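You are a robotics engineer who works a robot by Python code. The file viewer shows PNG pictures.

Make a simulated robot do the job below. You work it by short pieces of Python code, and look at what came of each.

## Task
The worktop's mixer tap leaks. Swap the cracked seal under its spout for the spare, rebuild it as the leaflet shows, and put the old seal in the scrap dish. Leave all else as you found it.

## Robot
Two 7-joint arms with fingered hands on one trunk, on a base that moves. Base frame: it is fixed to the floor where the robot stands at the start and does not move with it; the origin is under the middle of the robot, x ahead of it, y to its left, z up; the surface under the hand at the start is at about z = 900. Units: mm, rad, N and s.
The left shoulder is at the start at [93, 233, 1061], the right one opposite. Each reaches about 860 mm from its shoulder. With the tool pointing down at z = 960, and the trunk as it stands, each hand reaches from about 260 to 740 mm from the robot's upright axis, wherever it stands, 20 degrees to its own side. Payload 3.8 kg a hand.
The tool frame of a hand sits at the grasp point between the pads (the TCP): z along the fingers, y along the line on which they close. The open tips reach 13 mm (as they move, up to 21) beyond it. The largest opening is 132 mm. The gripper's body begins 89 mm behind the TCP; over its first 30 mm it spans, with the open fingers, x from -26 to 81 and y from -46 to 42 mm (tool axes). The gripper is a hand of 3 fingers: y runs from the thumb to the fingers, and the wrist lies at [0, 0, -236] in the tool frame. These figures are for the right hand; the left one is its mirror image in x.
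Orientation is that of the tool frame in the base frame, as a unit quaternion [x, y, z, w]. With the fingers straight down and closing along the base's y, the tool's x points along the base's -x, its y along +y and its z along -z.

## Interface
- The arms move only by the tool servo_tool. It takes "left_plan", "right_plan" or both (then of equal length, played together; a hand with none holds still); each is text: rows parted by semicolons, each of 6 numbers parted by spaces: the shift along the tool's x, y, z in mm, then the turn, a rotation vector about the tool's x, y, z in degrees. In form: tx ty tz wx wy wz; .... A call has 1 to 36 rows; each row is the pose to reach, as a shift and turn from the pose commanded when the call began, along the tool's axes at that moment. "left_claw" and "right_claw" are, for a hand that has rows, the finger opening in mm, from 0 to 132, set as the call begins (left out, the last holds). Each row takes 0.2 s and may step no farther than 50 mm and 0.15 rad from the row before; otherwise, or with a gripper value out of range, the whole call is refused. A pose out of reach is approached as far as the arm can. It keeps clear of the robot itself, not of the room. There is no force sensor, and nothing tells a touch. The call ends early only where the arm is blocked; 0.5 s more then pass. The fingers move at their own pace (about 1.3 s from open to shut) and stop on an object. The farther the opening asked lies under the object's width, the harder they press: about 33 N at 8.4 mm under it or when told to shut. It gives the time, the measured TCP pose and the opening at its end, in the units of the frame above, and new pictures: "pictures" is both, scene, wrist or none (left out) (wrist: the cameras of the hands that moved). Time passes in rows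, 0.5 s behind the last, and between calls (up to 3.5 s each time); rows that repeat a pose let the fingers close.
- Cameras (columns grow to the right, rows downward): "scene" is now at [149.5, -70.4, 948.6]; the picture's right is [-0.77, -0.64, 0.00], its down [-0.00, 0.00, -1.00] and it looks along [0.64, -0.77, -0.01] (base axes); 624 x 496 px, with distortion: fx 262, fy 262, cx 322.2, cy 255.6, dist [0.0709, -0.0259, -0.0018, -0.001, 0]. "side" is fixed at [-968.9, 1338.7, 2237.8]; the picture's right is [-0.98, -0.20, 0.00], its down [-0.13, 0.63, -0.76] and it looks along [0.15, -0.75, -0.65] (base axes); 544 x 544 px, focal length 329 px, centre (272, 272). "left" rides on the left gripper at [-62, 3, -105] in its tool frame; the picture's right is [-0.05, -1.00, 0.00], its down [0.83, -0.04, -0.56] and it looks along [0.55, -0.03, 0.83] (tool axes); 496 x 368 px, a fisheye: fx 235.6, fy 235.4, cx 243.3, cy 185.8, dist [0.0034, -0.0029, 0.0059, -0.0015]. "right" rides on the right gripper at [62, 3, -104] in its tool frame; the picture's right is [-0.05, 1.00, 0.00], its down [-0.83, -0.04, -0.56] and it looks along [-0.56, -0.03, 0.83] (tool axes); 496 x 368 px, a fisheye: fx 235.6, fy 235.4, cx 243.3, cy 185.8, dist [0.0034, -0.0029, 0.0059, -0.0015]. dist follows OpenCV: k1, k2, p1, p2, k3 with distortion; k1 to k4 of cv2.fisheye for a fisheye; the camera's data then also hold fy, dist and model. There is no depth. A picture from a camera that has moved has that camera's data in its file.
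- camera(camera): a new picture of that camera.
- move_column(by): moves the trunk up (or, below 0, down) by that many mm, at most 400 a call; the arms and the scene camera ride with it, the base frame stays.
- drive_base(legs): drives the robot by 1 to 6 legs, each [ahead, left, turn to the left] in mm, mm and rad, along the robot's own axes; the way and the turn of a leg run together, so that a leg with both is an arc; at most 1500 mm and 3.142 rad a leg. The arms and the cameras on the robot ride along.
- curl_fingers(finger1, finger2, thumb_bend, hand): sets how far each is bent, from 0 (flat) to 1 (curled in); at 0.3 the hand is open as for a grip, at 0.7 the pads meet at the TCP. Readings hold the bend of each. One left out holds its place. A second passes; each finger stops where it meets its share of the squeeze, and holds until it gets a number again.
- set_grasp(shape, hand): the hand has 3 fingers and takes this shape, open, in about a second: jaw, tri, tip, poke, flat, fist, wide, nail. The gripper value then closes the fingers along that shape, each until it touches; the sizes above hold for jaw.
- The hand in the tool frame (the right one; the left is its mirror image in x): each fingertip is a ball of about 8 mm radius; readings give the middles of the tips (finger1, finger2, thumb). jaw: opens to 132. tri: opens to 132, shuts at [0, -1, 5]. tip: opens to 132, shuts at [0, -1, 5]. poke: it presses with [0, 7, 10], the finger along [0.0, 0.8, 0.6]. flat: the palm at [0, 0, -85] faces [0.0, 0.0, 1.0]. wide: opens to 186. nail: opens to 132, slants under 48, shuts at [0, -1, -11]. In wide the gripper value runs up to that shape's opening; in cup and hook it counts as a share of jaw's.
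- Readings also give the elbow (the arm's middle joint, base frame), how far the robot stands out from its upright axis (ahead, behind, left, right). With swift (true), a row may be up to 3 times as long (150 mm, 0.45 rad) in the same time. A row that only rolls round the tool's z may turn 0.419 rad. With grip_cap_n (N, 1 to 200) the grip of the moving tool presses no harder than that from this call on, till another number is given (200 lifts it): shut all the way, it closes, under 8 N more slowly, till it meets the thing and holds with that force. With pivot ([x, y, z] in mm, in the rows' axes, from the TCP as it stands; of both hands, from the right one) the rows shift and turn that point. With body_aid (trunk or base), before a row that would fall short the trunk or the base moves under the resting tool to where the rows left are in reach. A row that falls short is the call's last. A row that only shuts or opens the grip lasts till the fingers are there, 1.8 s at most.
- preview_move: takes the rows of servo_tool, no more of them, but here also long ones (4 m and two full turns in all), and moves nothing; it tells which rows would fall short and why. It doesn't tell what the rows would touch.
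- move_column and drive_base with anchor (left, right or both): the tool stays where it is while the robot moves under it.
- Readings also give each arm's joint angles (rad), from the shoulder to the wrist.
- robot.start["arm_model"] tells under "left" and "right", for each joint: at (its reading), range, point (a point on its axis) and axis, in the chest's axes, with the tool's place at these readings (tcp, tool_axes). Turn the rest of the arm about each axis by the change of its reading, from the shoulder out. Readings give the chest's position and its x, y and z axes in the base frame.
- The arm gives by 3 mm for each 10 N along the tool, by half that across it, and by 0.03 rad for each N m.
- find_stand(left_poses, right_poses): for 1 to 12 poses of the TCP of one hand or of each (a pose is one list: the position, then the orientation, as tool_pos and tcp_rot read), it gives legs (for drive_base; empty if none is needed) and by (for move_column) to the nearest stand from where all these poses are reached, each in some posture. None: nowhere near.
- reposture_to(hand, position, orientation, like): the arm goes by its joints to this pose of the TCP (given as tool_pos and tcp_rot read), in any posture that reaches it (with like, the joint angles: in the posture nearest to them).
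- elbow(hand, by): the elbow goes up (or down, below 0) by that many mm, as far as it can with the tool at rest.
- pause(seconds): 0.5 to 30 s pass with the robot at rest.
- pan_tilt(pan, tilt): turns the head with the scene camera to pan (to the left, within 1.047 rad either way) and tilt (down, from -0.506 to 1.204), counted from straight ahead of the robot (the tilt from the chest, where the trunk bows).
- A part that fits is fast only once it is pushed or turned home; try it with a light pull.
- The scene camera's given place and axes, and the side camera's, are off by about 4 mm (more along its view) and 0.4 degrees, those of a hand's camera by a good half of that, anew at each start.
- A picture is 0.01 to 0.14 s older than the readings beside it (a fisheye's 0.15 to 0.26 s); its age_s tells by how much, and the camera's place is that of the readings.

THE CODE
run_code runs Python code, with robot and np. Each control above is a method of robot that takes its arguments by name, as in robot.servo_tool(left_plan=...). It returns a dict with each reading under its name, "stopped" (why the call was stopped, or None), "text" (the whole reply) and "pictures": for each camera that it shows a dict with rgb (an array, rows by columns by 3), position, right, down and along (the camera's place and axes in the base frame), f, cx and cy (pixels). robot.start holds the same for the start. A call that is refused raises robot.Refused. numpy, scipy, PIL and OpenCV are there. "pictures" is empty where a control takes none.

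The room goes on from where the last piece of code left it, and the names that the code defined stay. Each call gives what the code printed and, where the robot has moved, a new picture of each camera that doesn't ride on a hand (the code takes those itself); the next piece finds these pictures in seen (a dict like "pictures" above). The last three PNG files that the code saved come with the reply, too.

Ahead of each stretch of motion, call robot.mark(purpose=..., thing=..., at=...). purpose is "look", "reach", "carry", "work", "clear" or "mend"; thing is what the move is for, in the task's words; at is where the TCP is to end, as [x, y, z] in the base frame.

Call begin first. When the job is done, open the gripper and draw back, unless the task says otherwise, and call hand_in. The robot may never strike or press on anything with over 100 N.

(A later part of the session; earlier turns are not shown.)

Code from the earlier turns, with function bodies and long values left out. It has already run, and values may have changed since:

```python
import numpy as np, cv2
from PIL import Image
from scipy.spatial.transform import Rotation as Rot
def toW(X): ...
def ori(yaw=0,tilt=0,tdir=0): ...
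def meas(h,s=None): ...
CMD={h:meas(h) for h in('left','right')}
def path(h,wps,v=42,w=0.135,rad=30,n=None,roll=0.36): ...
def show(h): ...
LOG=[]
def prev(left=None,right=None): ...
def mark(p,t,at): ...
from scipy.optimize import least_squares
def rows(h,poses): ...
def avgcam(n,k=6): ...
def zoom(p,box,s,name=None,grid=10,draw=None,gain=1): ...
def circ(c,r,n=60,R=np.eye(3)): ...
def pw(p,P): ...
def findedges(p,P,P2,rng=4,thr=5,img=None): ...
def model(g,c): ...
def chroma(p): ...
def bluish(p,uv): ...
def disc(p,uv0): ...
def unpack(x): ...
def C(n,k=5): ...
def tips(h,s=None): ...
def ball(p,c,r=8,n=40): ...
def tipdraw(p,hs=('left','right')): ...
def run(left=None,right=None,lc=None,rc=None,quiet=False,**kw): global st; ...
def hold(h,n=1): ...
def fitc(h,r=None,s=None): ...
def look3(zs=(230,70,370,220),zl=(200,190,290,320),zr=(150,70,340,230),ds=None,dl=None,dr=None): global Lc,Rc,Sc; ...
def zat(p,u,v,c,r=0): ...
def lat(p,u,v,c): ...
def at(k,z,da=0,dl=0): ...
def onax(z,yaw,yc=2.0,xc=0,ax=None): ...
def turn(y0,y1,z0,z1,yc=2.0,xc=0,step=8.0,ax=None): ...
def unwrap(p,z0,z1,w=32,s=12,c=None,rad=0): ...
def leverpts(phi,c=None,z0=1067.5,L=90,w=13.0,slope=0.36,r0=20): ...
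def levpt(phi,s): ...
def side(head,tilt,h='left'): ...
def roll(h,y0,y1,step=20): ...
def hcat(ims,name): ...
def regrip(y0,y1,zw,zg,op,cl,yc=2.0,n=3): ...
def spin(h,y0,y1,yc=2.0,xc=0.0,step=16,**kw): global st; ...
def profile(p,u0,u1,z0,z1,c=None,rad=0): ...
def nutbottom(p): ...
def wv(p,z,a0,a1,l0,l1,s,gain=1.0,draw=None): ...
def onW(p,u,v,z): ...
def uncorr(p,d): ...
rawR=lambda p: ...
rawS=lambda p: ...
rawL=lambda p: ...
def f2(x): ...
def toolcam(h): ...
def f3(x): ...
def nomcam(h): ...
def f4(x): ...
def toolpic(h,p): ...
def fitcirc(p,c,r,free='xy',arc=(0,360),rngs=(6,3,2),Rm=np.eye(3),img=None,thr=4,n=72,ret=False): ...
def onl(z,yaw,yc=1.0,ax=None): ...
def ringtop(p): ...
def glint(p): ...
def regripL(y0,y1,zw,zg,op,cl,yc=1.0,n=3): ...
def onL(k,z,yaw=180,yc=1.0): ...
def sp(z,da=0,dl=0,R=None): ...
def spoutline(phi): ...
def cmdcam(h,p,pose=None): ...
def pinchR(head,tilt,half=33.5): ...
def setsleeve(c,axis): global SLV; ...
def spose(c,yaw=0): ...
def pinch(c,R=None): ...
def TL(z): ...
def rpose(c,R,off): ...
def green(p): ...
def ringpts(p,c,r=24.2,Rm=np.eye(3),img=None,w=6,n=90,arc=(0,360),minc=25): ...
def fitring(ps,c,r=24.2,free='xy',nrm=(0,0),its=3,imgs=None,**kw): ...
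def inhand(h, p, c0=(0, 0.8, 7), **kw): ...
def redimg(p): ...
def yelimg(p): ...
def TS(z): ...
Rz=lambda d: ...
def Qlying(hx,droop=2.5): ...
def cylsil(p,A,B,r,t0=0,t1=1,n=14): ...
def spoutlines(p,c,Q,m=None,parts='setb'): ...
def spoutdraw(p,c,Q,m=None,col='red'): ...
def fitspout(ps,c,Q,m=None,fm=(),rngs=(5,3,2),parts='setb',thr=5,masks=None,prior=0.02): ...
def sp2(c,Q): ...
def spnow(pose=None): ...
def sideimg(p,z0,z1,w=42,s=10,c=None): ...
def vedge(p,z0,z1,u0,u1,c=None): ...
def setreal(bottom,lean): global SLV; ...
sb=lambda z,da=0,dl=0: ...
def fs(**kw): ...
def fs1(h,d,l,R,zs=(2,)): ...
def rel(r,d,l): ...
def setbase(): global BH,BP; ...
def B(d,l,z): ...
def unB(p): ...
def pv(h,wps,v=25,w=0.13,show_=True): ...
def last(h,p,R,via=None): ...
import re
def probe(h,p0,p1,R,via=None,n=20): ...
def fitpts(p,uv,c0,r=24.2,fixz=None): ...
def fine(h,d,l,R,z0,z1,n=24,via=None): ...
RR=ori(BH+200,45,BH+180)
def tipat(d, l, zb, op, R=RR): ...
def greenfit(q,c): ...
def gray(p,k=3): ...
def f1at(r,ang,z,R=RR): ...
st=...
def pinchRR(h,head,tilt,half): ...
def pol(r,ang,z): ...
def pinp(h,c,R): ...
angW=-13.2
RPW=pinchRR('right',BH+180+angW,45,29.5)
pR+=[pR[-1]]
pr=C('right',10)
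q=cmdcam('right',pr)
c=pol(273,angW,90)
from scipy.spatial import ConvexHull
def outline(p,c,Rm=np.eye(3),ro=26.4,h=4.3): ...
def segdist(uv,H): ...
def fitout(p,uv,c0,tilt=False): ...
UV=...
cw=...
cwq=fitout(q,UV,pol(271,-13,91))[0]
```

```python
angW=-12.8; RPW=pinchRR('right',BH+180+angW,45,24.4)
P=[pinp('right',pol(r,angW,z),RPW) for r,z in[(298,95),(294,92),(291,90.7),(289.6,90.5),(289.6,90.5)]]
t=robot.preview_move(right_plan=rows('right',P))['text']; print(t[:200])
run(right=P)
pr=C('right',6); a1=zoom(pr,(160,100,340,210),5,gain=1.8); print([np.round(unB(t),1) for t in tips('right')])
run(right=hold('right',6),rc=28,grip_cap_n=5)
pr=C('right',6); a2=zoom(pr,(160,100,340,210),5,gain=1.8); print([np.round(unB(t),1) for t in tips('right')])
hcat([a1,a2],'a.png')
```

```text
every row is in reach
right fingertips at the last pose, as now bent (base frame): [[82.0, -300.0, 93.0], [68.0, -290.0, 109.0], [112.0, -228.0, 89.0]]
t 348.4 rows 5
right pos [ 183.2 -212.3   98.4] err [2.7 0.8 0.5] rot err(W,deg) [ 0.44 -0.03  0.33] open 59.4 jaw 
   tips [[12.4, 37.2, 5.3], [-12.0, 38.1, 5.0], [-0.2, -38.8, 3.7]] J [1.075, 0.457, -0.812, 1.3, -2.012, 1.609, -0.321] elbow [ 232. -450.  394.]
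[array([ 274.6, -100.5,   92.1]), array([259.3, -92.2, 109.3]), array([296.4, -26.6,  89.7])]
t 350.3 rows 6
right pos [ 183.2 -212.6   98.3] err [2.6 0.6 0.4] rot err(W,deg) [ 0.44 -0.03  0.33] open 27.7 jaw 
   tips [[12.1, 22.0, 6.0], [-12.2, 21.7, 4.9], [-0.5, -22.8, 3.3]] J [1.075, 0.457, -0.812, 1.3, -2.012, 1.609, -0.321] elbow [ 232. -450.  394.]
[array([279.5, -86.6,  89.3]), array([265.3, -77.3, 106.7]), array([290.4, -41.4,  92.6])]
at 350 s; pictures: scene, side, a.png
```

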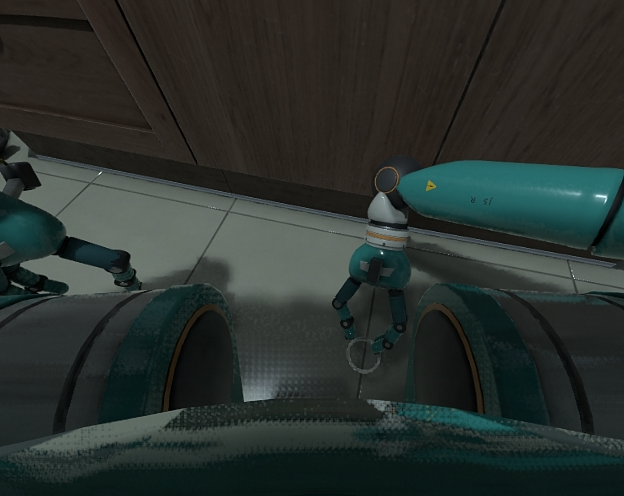

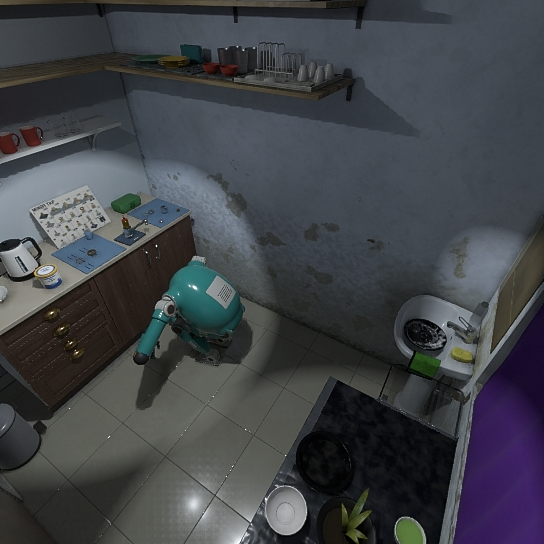

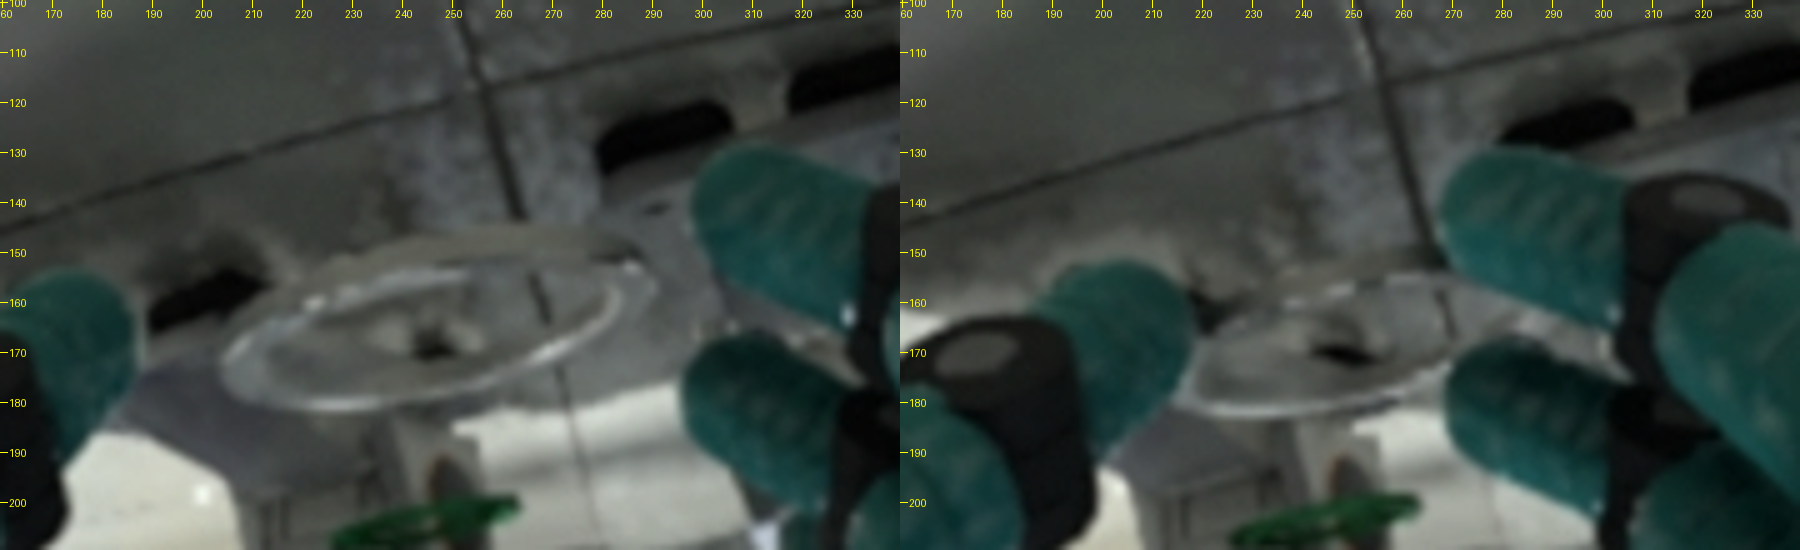

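```python
ps=C('scene',8)
r=fitring(ps,pol(266,-13,90.5),free='xy',imgs=[gray(ps)],w=8,minc=15); u=unB([r[0]['x'],r[0]['y'],r[0]['z']]); print(u,r[1:],np.hypot(*u[:2]),np.degrees(np.arctan2(u[1],u[0])))
# the scene camera read 274.7 / -13.2 when the hand camera gave 269.2 / -12.8
rW=np.hypot(*u[:2])-5.5; angW=np.degrees(np.arctan2(u[1],u[0]))+0.4; print(rW,angW)
zoom(ps,(320,300,420,390),14,'b.png',gain=2)
```

```text
[258.775 -62.057  90.5  ] ([81], 0.24) 266.1117818575148 -13.485511715341728
260.6117818575148 -13.085511715341728
at 350 s; pictures: b.png
```

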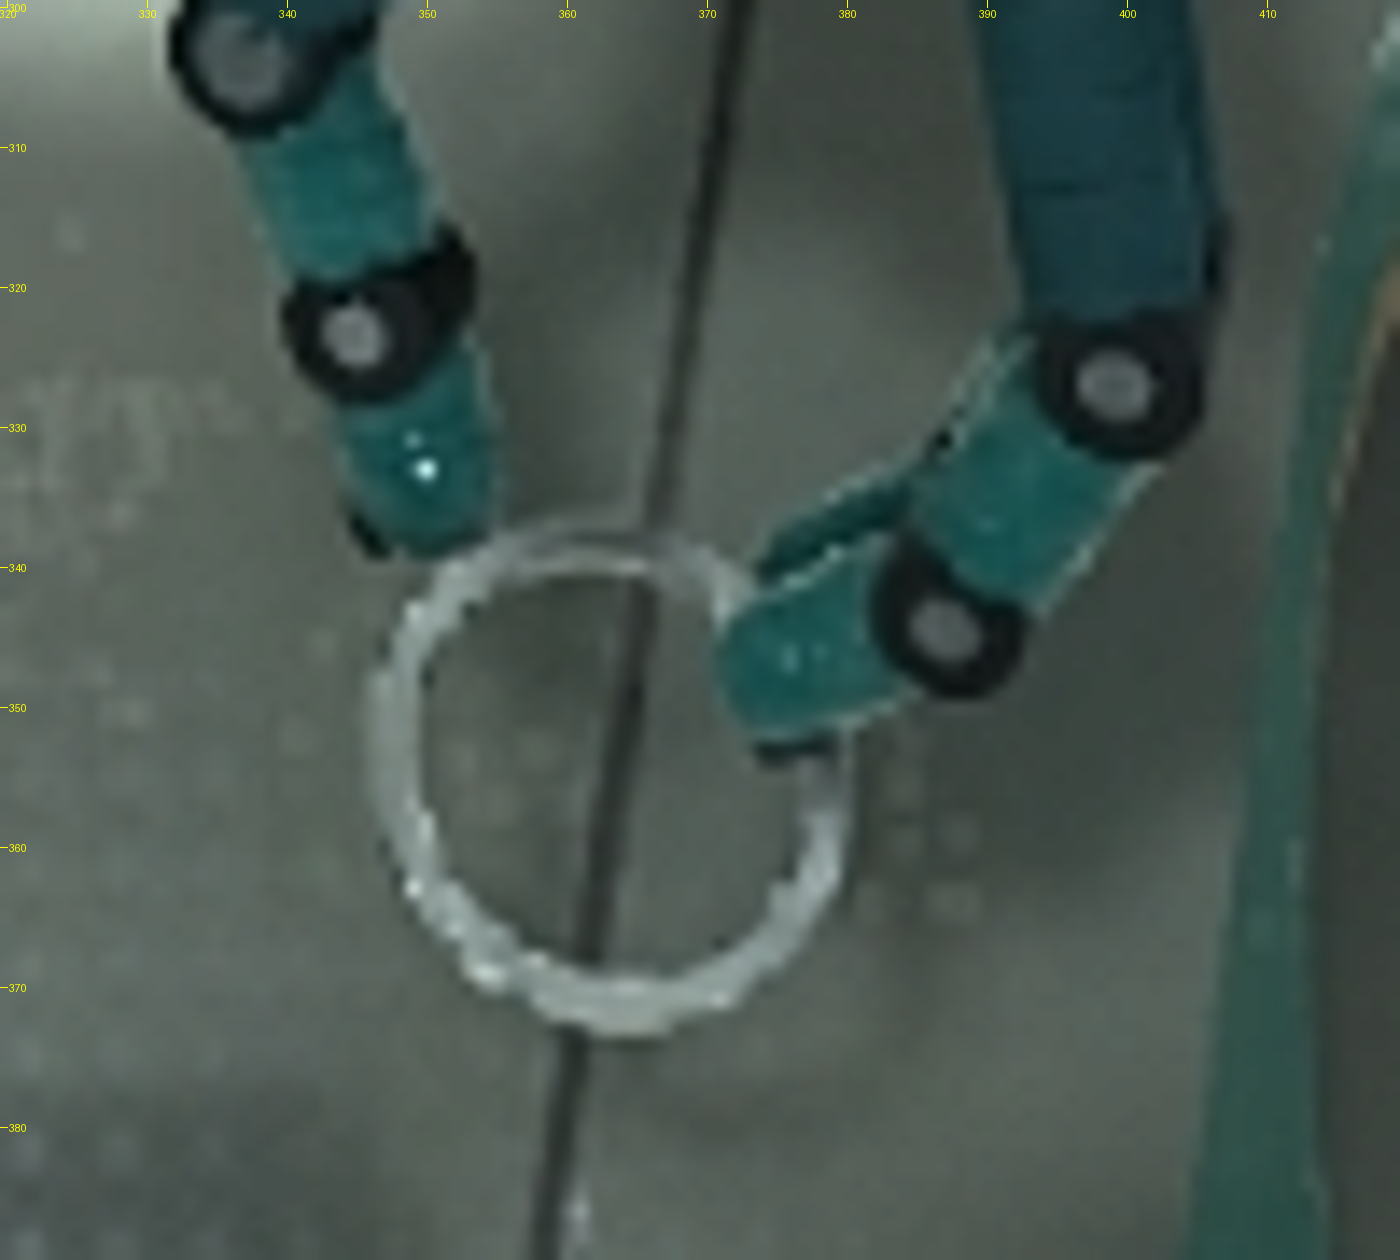

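```python
import inspect
Sx=C('scene');Rx=C('right');Lx=C('left')
zoom(Sx,(0,0,624,496),2,'a.png',grid=50)
hcat([zoom(Lx,(0,0,496,368),2,grid=50),zoom(Rx,(0,0,496,368),2,grid=50)],'b.png') if 0 else None
im=Image.new('RGB',(1984,736)); im.paste(zoom(Lx,(0,0,496,368),2,grid=50),(0,0)); im.paste(zoom(Rx,(0,0,496,368),2,grid=50),(992,0)); im.save('b.png')
sd=avgcam('side',3); zoom(sd,(100,100,444,444),4,'c.png',grid=50)
```

```text
at 350 s; pictures: a.png, b.png, c.png
```

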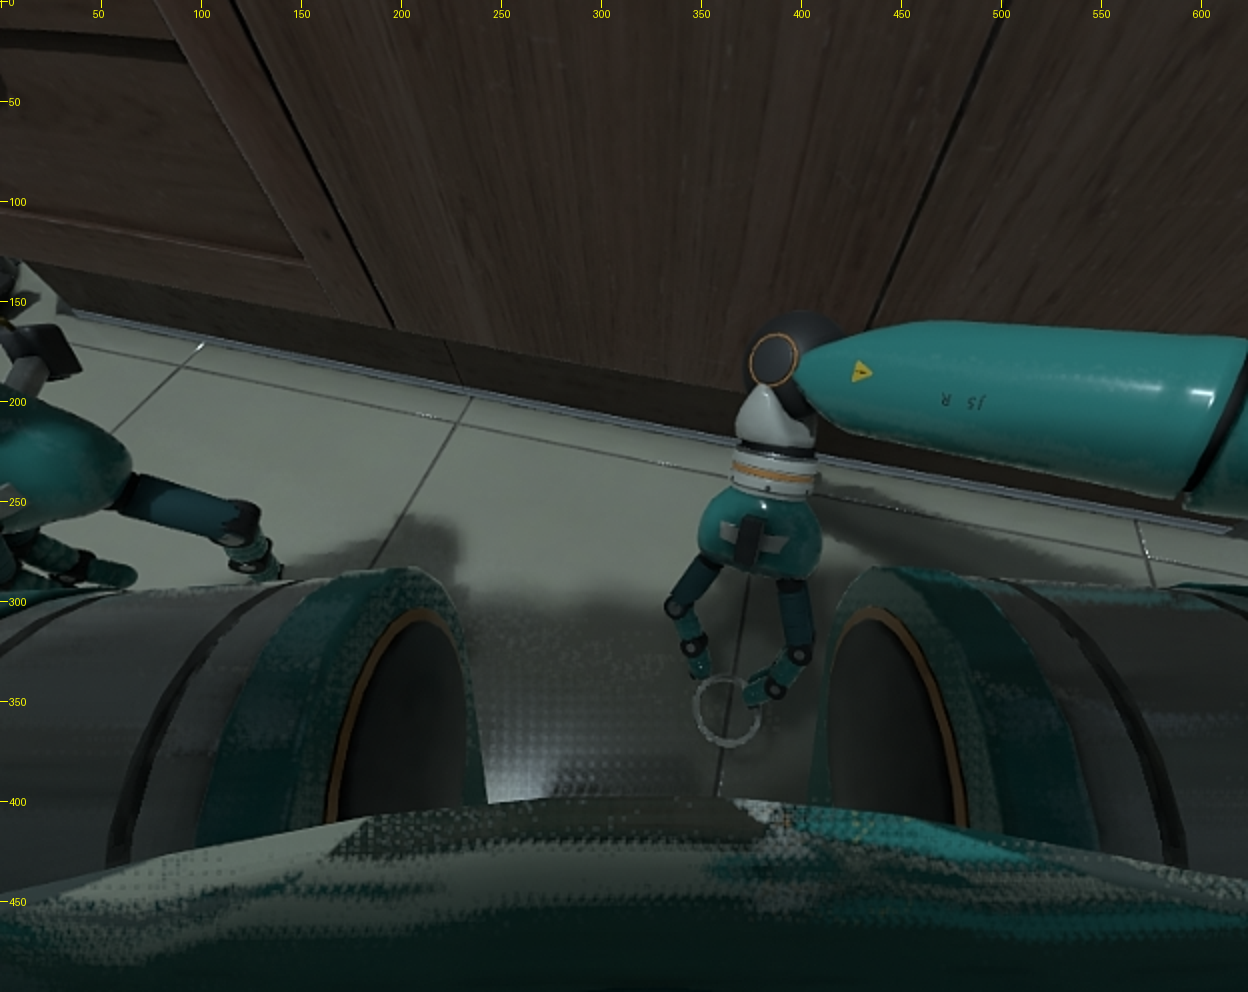

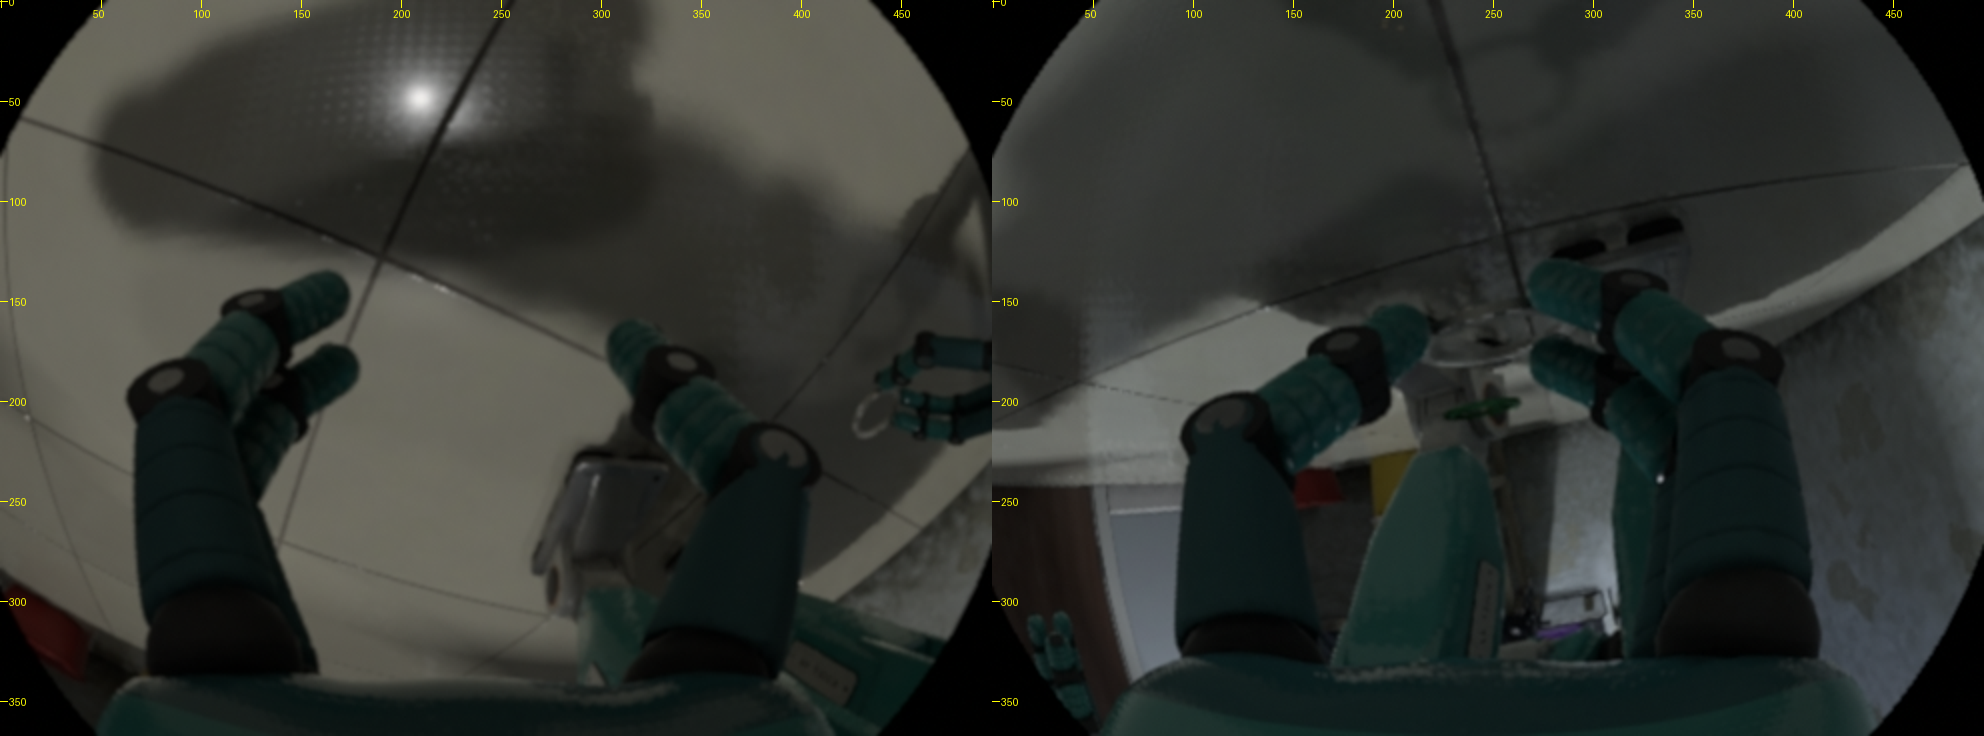

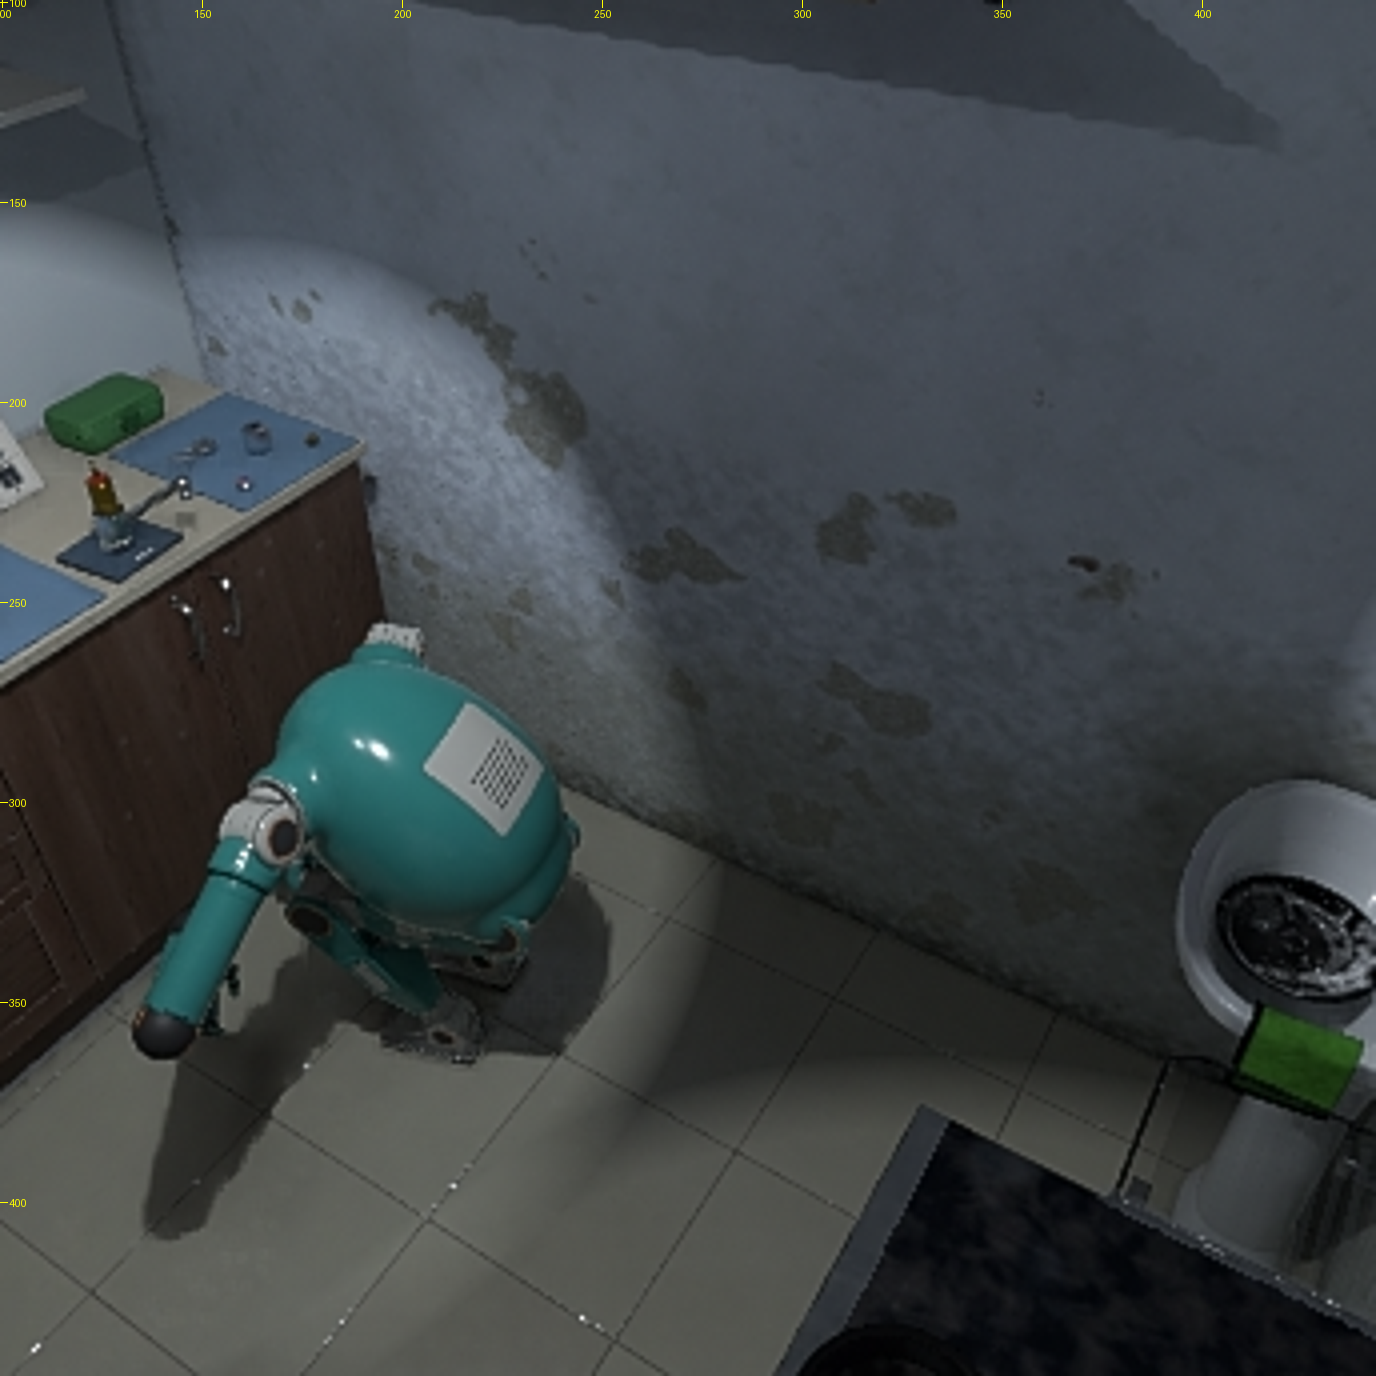

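```python
r=robot.preview_move(right_plan='0 0 -3 0 0 0'); print(r['text']); print({k:v for k,v in r.items() if k not in('text','pictures')})
print(meas('right')[0],CMD['right'][0], [unB(t).round(1) for t in tips('right')])
print(np.degrees(Rot.from_matrix(meas('right')[1]@CMD['right'][1].T).as_rotvec()))
print(meas('left')[0],CMD['left'][0])
for t in LOG[-14:]:
    print([x for x in t.split('\n') if x.startswith(('t:','right_tool','right_bend','right_fingertips')) or not x.startswith(('t:','left_','right_','trunk travel','robot x','stands out','chest ','head pan','right joints'))])
```

```text
every row is in reach
right fingertips at the last pose, as now bent (base frame): [[92.0, -287.0, 92.0], [79.0, -275.0, 109.0], [107.0, -243.0, 94.0]]
{'stopped': None, 'every row is in reach': '', 'right fingertips at the last pose, as now bent (base frame)': [[92.0, -287.0, 92.0], [79.0, -275.0, 109.0], [107.0, -243.0, 94.0]]}
[ 183.212 -212.572   98.3  ] [ 180.566 -213.193   97.853] [array([279.5, -86.6,  89.3]), array([265.3, -77.3, 106.7]), array([290.4, -41.4,  92.6])]
[ 0.444 -0.032  0.332]
[121.624 135.099 214.5  ] [121.624 135.099 214.6  ]
['t: 307.1', 'right_tool_pos: [364.4, -345.3, 1020.6]', 'right_bend: [0.66, 0.66, 0.65]', 'right_fingertips: [[11.6, 15.7, 3.0], [-12.7, 15.7, 4.2], [-0.6, -13.1, 2.5]]']
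['t: 309.3', 'right_tool_pos: [363.1, -346.3, 981.2]', 'right_bend: [0.68, 0.69, 0.68]', 'right_fingertips: [[12.0, 10.6, 4.7], [-12.5, 10.4, 4.7], [0.3, -11.3, 3.5]]']
['t: 312.2', 'right_tool_pos: [338.3, -492.6, 1039.7]', 'right_bend: [0.57, 0.57, 0.57]', 'right_fingertips: [[11.9, 30.1, 5.2], [-11.9, 30.0, 5.7], [0.0, -31.3, 4.0]]']
['t: 318.2', 'right_tool_pos: [80.6, -493.7, 690.1]', 'right_bend: [0.57, 0.57, 0.57]', 'right_fingertips: [[11.9, 30.1, 5.2], [-11.9, 30.0, 5.7], [0.0, -31.3, 4.0]]', "left joints allow a turn about the tool's z of: [3.316, -4.189]"]
['t: 331.5', 'right_tool_pos: [31.6, -243.7, 150.1]', 'right_bend: [0.57, 0.57, 0.57]', 'right_fingertips: [[11.9, 30.1, 5.2], [-11.9, 30.0, 5.7], [0.0, -31.3, 4.0]]']
['t: 333.4', 'right_tool_pos: [-32.7, -226.8, 123.0]', 'right_bend: [0.63, 0.64, 0.63]', 'right_fingertips: [[12.5, 18.9, 5.5], [-11.4, 18.9, 5.2], [0.0, -20.6, 3.7]]']
['t: 334.2', 'right_tool_pos: [-35.1, -208.9, 120.2]', 'right_bend: [0.63, 0.64, 0.63]', 'right_fingertips: [[12.5, 18.9, 5.5], [-11.4, 18.9, 5.2], [0.0, -20.6, 3.7]]']
['t: 336.9', 'right_tool_pos: [10.6, -214.5, 121.5]', 'right_bend: [0.52, 0.64, 0.63]', 'right_fingertips: [[12.1, 38.0, 4.7], [-11.4, 18.9, 5.2], [0.0, -20.6, 3.7]]']
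['t: 338.7', 'right_tool_pos: [36.3, -216.2, 120.4]', 'right_bend: [0.51, 0.64, 0.63]', 'right_fingertips: [[11.7, 39.2, 5.2], [-11.4, 18.9, 5.2], [0.0, -20.6, 3.7]]', "right hand out of reach, approached as far as the arm can: row 3 (row 3: the arm would meet the robot's body; short by 18.0 mm and 0.0 rad)"]
['t: 341.3', 'right_tool_pos: [138.0, -226.6, 122.8]', 'right_bend: [0.5, 0.64, 0.63]', 'right_fingertips: [[12.3, 40.8, 4.7], [-11.4, 18.9, 5.2], [0.0, -20.6, 3.7]]']
['t: 344.4', 'right_tool_pos: [119.5, -242.5, 104.7]', 'right_bend: [0.5, 0.64, 0.63]', 'right_fingertips: [[12.3, 40.8, 4.7], [-11.4, 18.9, 5.2], [0.0, -20.6, 3.7]]']
['t: 347.3', 'right_tool_pos: [106.2, -268.4, 105.2]', 'right_bend: [0.52, 0.52, 0.52]', 'right_fingertips: [[12.4, 37.2, 5.3], [-12.0, 38.1, 5.0], [-0.2, -38.8, 3.7]]']
['t: 348.4', 'right_tool_pos: [98.0, -262.8, 98.4]', 'right_bend: [0.52, 0.52, 0.52]', 'right_fingertips: [[12.4, 37.2, 5.3], [-12.0, 38.1, 5.0], [-0.2, -38.8, 3.7]]']
['t: 350.3', 'right_tool_pos: [97.9, -263.0, 98.3]', 'right_bend: [0.61, 0.62, 0.61]', 'right_fingertips: [[12.1, 22.0, 6.0], [-12.2, 21.7, 4.9], [-0.5, -22.8, 3.3]]']
at 350 s; pictures: scene, side
```

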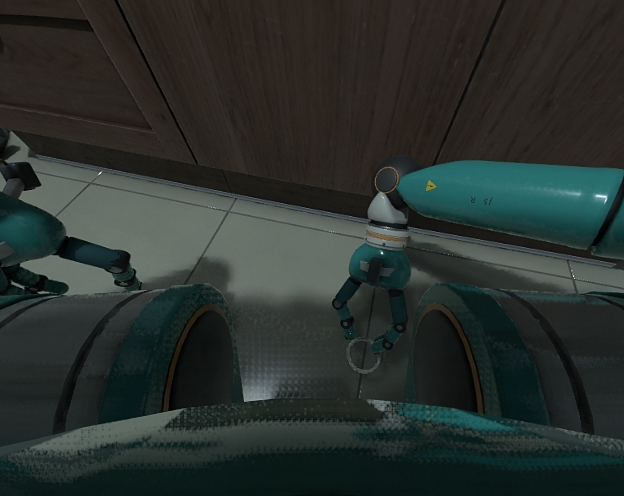

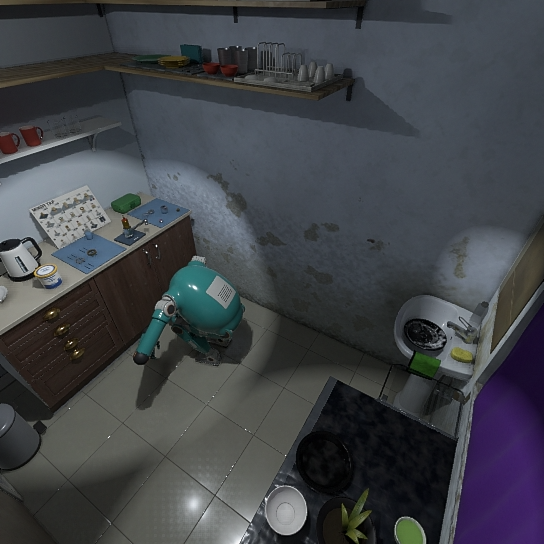

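```python
def pvtips(h,row):
    r=robot.preview_move(**{h+'_plan':' '.join('%.3f'%x for x in row)})
    k=[k for k in r if k.startswith(h+' fingertips at')]
    return (np.array([toW(x) for x in r[k[0]]]) if k else None), r['text']
def resync(h,apply=True):
    rg=np.random.default_rng(0); A=[];Y=[]
    for i in range(14):
        d=rg.uniform(-1,1,3)*(3 if i<5 else 330)
        t,tx=pvtips(h,list(d)+[0,0,0])
        if t is not None: A.append(d);Y.append(t.mean(0))
    A=np.array(A);Y=np.array(Y); tm=np.array(st[h+'_fingertips']).mean(0)
    R_=Rot.align_vectors(Y-Y.mean(0),A-A.mean(0))[0].as_matrix(); p_=Y.mean(0)-R_@(A.mean(0)+tm)
    print(h,len(A),'resid',np.abs(Y-(p_+(A+tm)@R_.T)).max().round(2),'dp',(p_-CMD[h][0]).round(2),'drot',np.degrees(Rot.from_matrix(R_@CMD[h][1].T).as_rotvec()).round(2))
    if apply: CMD[h]=(p_,R_)
resync('right',False);resync('left',False)
```

```text
right 14 resid 0.44 dp [1.66 0.62 0.48] drot [ 0.25 -0.15  0.14]
left 14 resid 0.6 dp [-0.7   0.56 -0.57] drot [ 0.02 -0.06 -0.12]
at 350 s; pictures: scene, side
```

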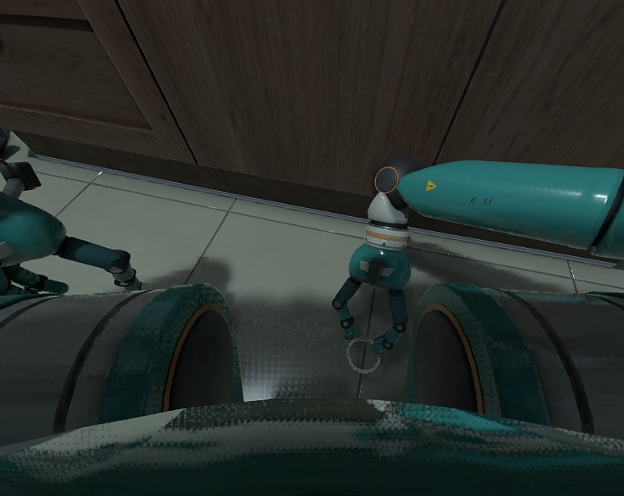

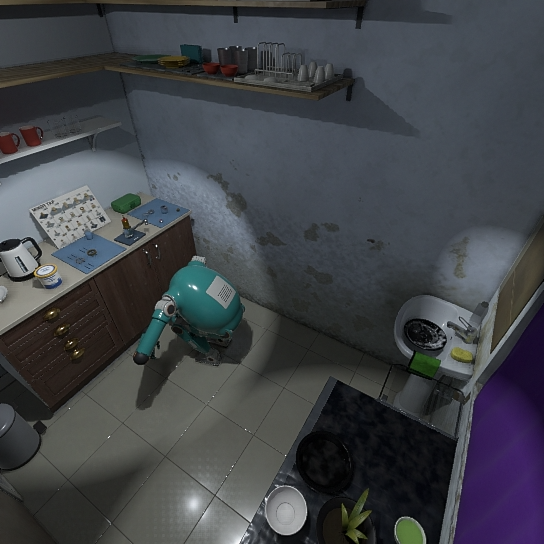

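```python
resync('right');resync('left')
p0,R0_=CMD['right']; out_=Rz(BH-13)@[1,0,0]
aw=angW+0.75
wps=[(p0+out_*5+[0,0,12],R0_),(p0+out_*2+[0,0,28],RR),f1at(232,aw,108),f1at(225,aw,100.0)]
P=path('right',wps,v=22,w=0.1,rad=8)
P+= [P[-1]]
prev(right=P); print(rW,angW)
for p_,R_ in P: print(unB(p_+R_@[12,19,5]).round(1),unB(p_+R_@[0,-20,4]).round(1))
```

```text
right 14 resid 0.44 dp [1.66 0.62 0.48] drot [ 0.25 -0.15  0.14]
left 14 resid 0.6 dp [-0.7   0.56 -0.57] drot [ 0.02 -0.06 -0.12]
15 rows: every row is in reach
right fingertips at the last pose, as now bent (base frame): [[31.0, -224.0, 104.0], [15.0, -230.0, 121.0], [18.0, -184.0, 124.0]]
260.6117818575148 -13.085511715341728
[283.9 -84.6  99.3] [291.9 -44.6 101.8]
[285.9 -84.4 102.5] [291.  -44.2 107. ]
[287.6 -84.  103.4] [289.4 -43.7 110. ]
[289.  -83.2 104.4] [287.6 -43.4 113.1]
[290.3 -82.3 105.5] [285.6 -43.2 116.2]
[291.4 -81.1 106.5] [283.5 -43.2 119.2]
[292.3 -79.6 107.3] [281.3 -43.2 121.9]
[292.9 -77.9 107.9] [278.9 -43.2 124.4]
[292.8 -75.6 108.7] [276.1 -43.1 126.8]
[275.2 -64.3 111. ] [258.5 -31.8 129.1]
[257.3 -52.7 111.7] [240.6 -20.2 129.8]
[239.5 -41.2 112.4] [222.8  -8.6 130.5]
[221.6 -29.9 112.1] [204.9   2.7 130.2]
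[214.5 -27.9 105.1] [197.8   4.7 123.2]
[214.5 -27.9 105.1] [197.8   4.7 123.2]
at 350 s; pictures: scene, side
```

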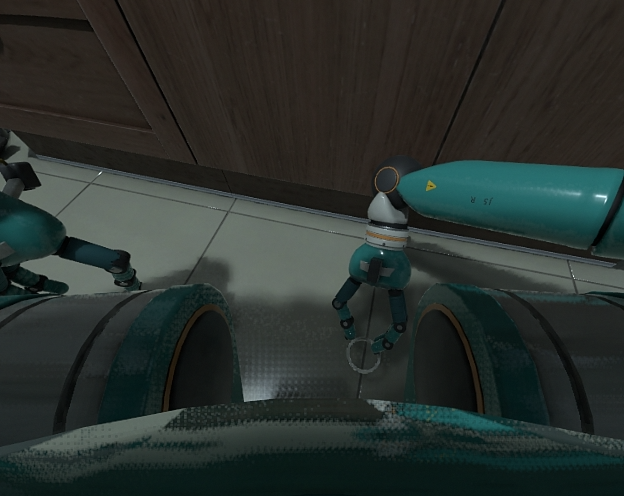

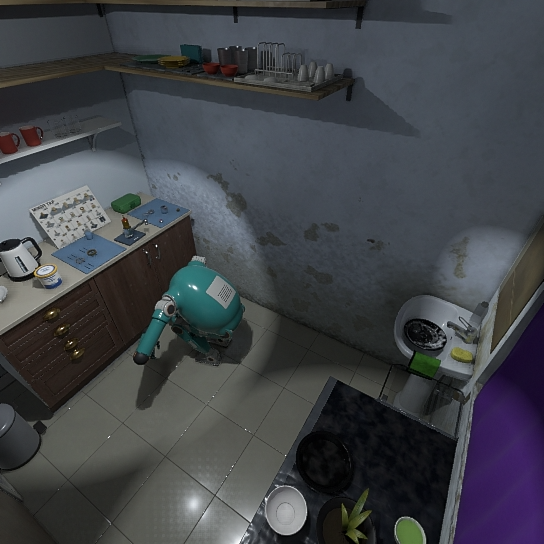

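```python
mark('mend','white ring',P[-1][0])
run(right=P,rc=22)
Sx=C('scene');Rx=C('right')
im=Image.new('RGB',(1900,900)); im.paste(zoom(Sx,(280,260,430,410),6,gain=1.8),(0,0)); im.paste(zoom(Rx,(150,60,350,240),5,gain=1.8),(900,0)); im.save('a.png')
print([unB(t).round(1) for t in tips('right')])
```

```text
t 353.5 rows 15
right pos [  93.3 -183.4  121.8] err [-1.2  2.   0.6] rot err(W,deg) [ 0.09 -0.12  0.07] open 21.1 jaw 
   tips [[12.4, 18.7, 6.1], [-12.5, 19.0, 6.4], [-0.1, -19.7, 3.6]] J [1.1, 0.37, -1.047, 1.435, -2.054, 1.637, -0.763] elbow [ 219. -421.  385.]
[array([213.3, -25.2, 104.7]), array([196.6, -34.1, 120.9]), array([197.4,   6.5, 124.1])]
at 354 s; pictures: scene, side, a.png
```

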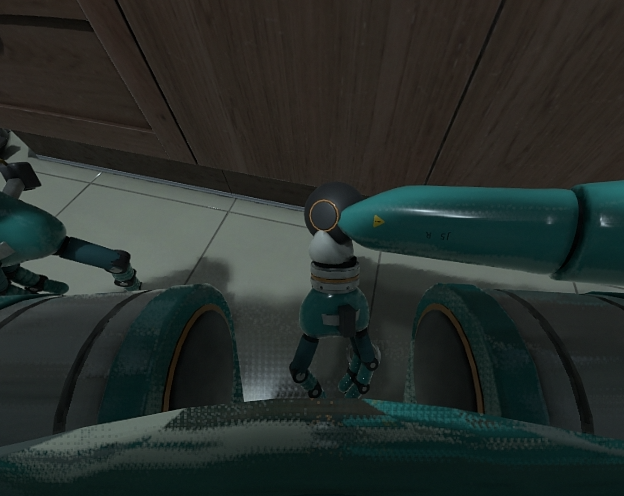

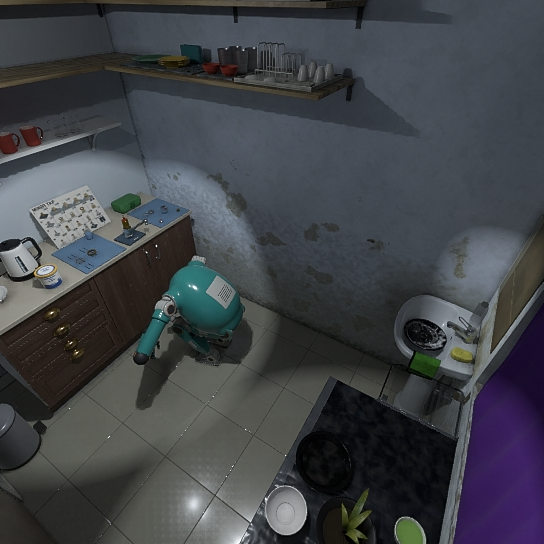

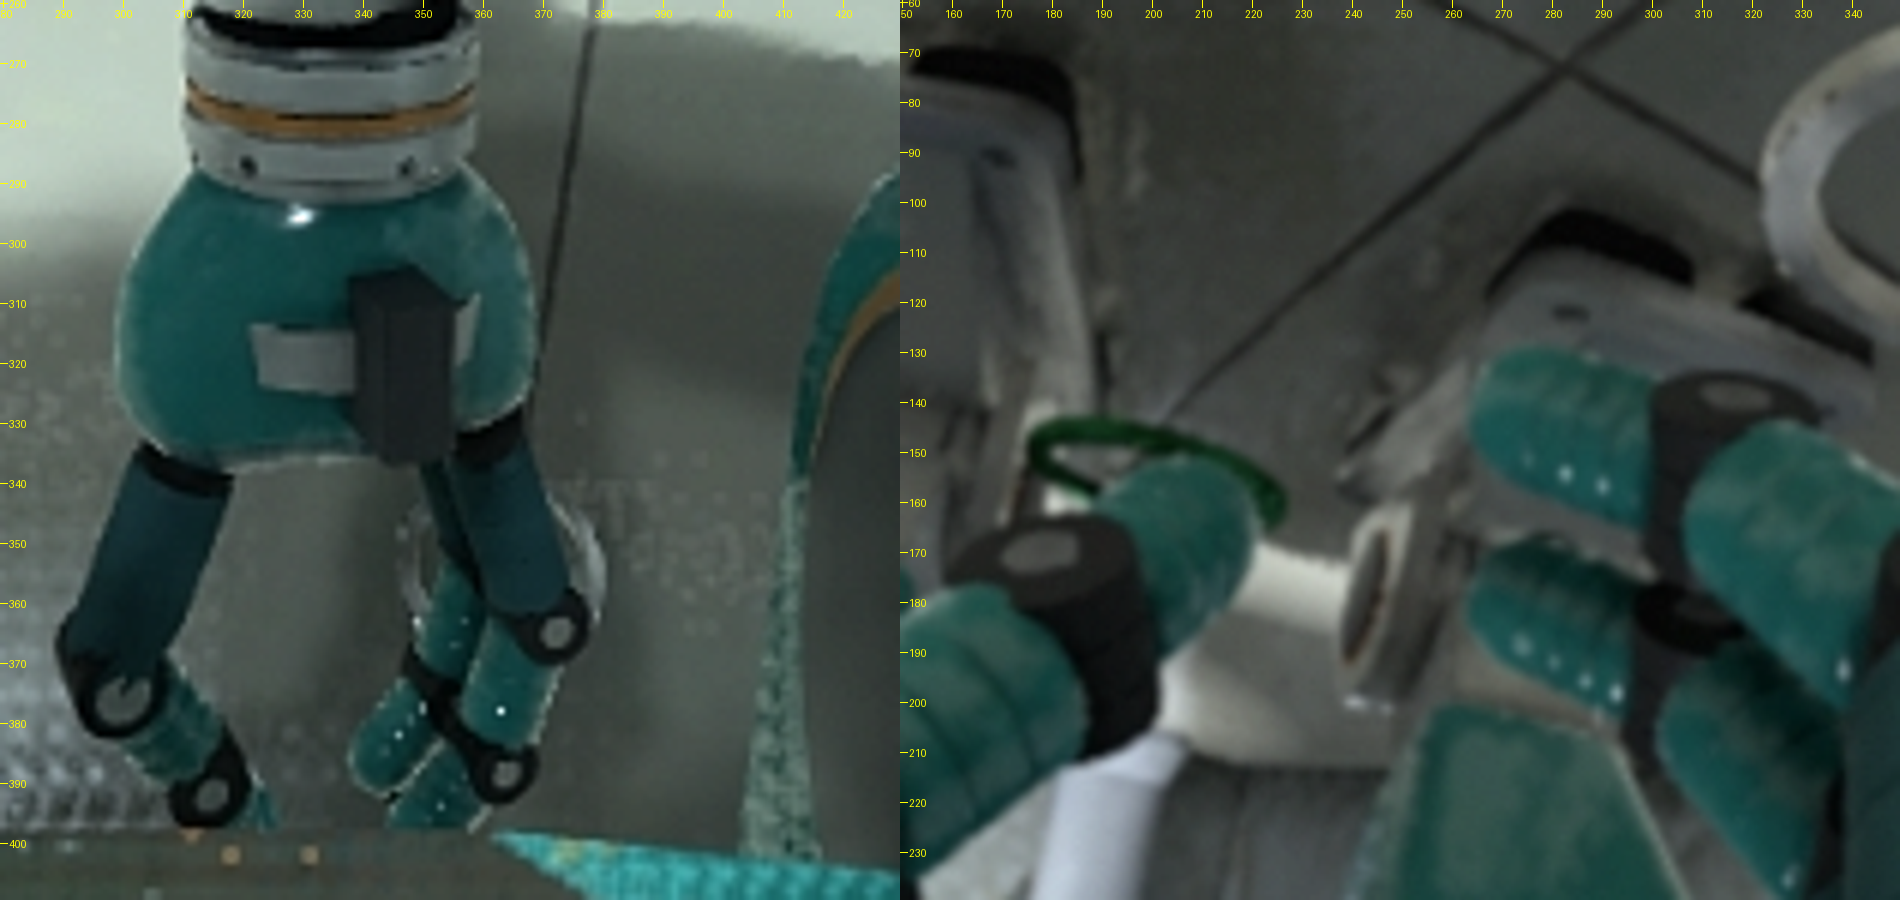

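```python
st=robot.curl_fingers(hand='right',finger1=0.495); show('right')
print([unB(t).round(1) for t in tips('right')]); t1=unB(tips('right')[0]); print(np.hypot(*t1[:2]),np.degrees(np.arctan2(t1[1],t1[0])))
resync('right',False)
Sx=C('scene');Rx=C('right')
im=Image.new('RGB',(1900,900)); im.paste(zoom(Sx,(280,260,430,410),6,gain=1.8),(0,0)); im.paste(zoom(Rx,(230,20,430,200),5,gain=1.8,draw=[(circ(pol(rW,angW,92.6),24.2),'red')]),(900,0)); im.save('a.png')
```

```text
right pos [  93.6 -183.6  121.8] err [-0.9  1.7  0.6] rot err(W,deg) [ 0.18 -0.07  0.03] open 35.7 fingers 
   tips [[12.2, 28.9, 6.1], [-12.5, 19.0, 6.4], [-0.1, -19.7, 3.6]] J [1.1, 0.37, -1.047, 1.435, -2.054, 1.637, -0.763] elbow [ 219. -421.  385.]
[array([215.8, -35.1, 102.3]), array([196.8, -34.3, 120.9]), array([197.6,   6.3, 124.1])]
218.67857059366924 -9.242415004618483
right 14 resid 0.4 dp [ 0.15 -0.07  0.29] drot [ 0.03 -0.   -0.02]
at 355 s; pictures: scene, side, a.png
```

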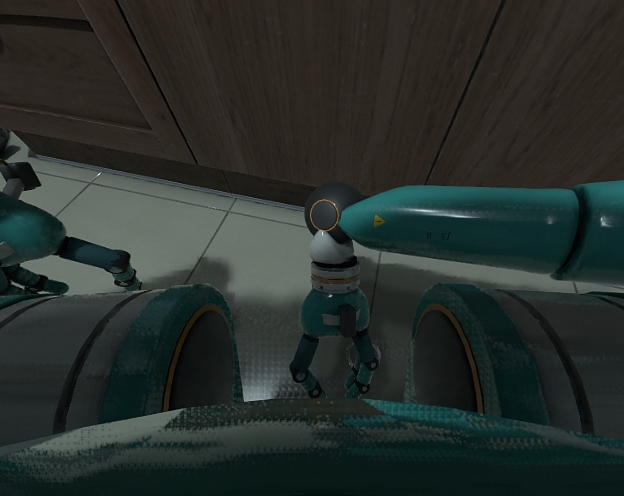

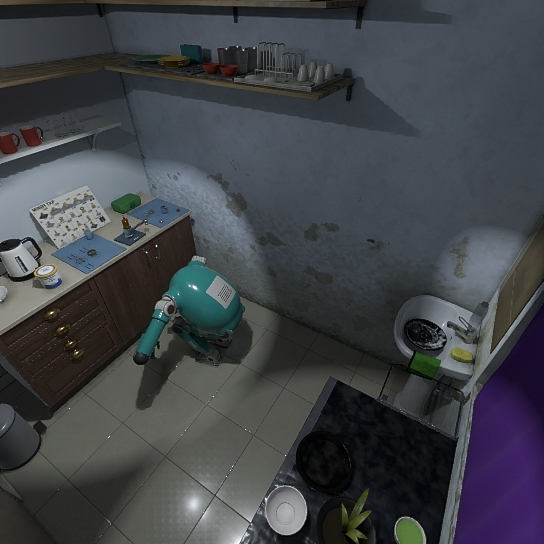

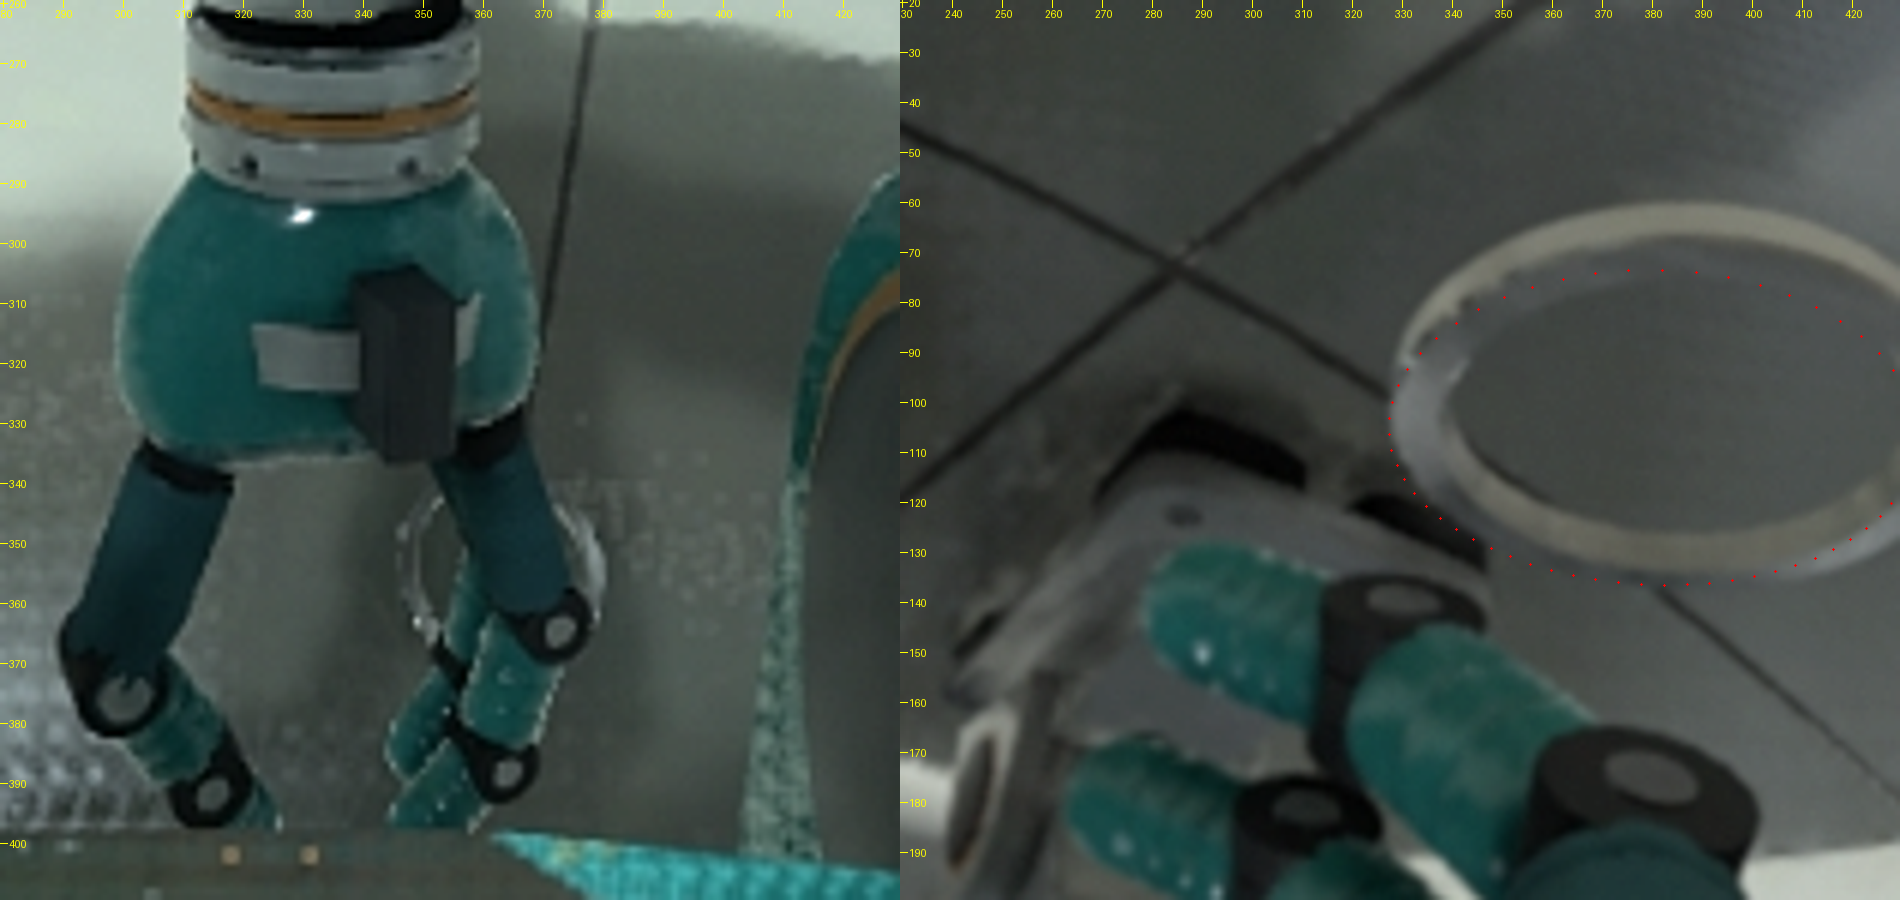

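```python
r=robot.camera(camera='right'); print(r['text'][:900])
```

```text
taken
at 355 s; pictures: none, as the robot has not moved
```

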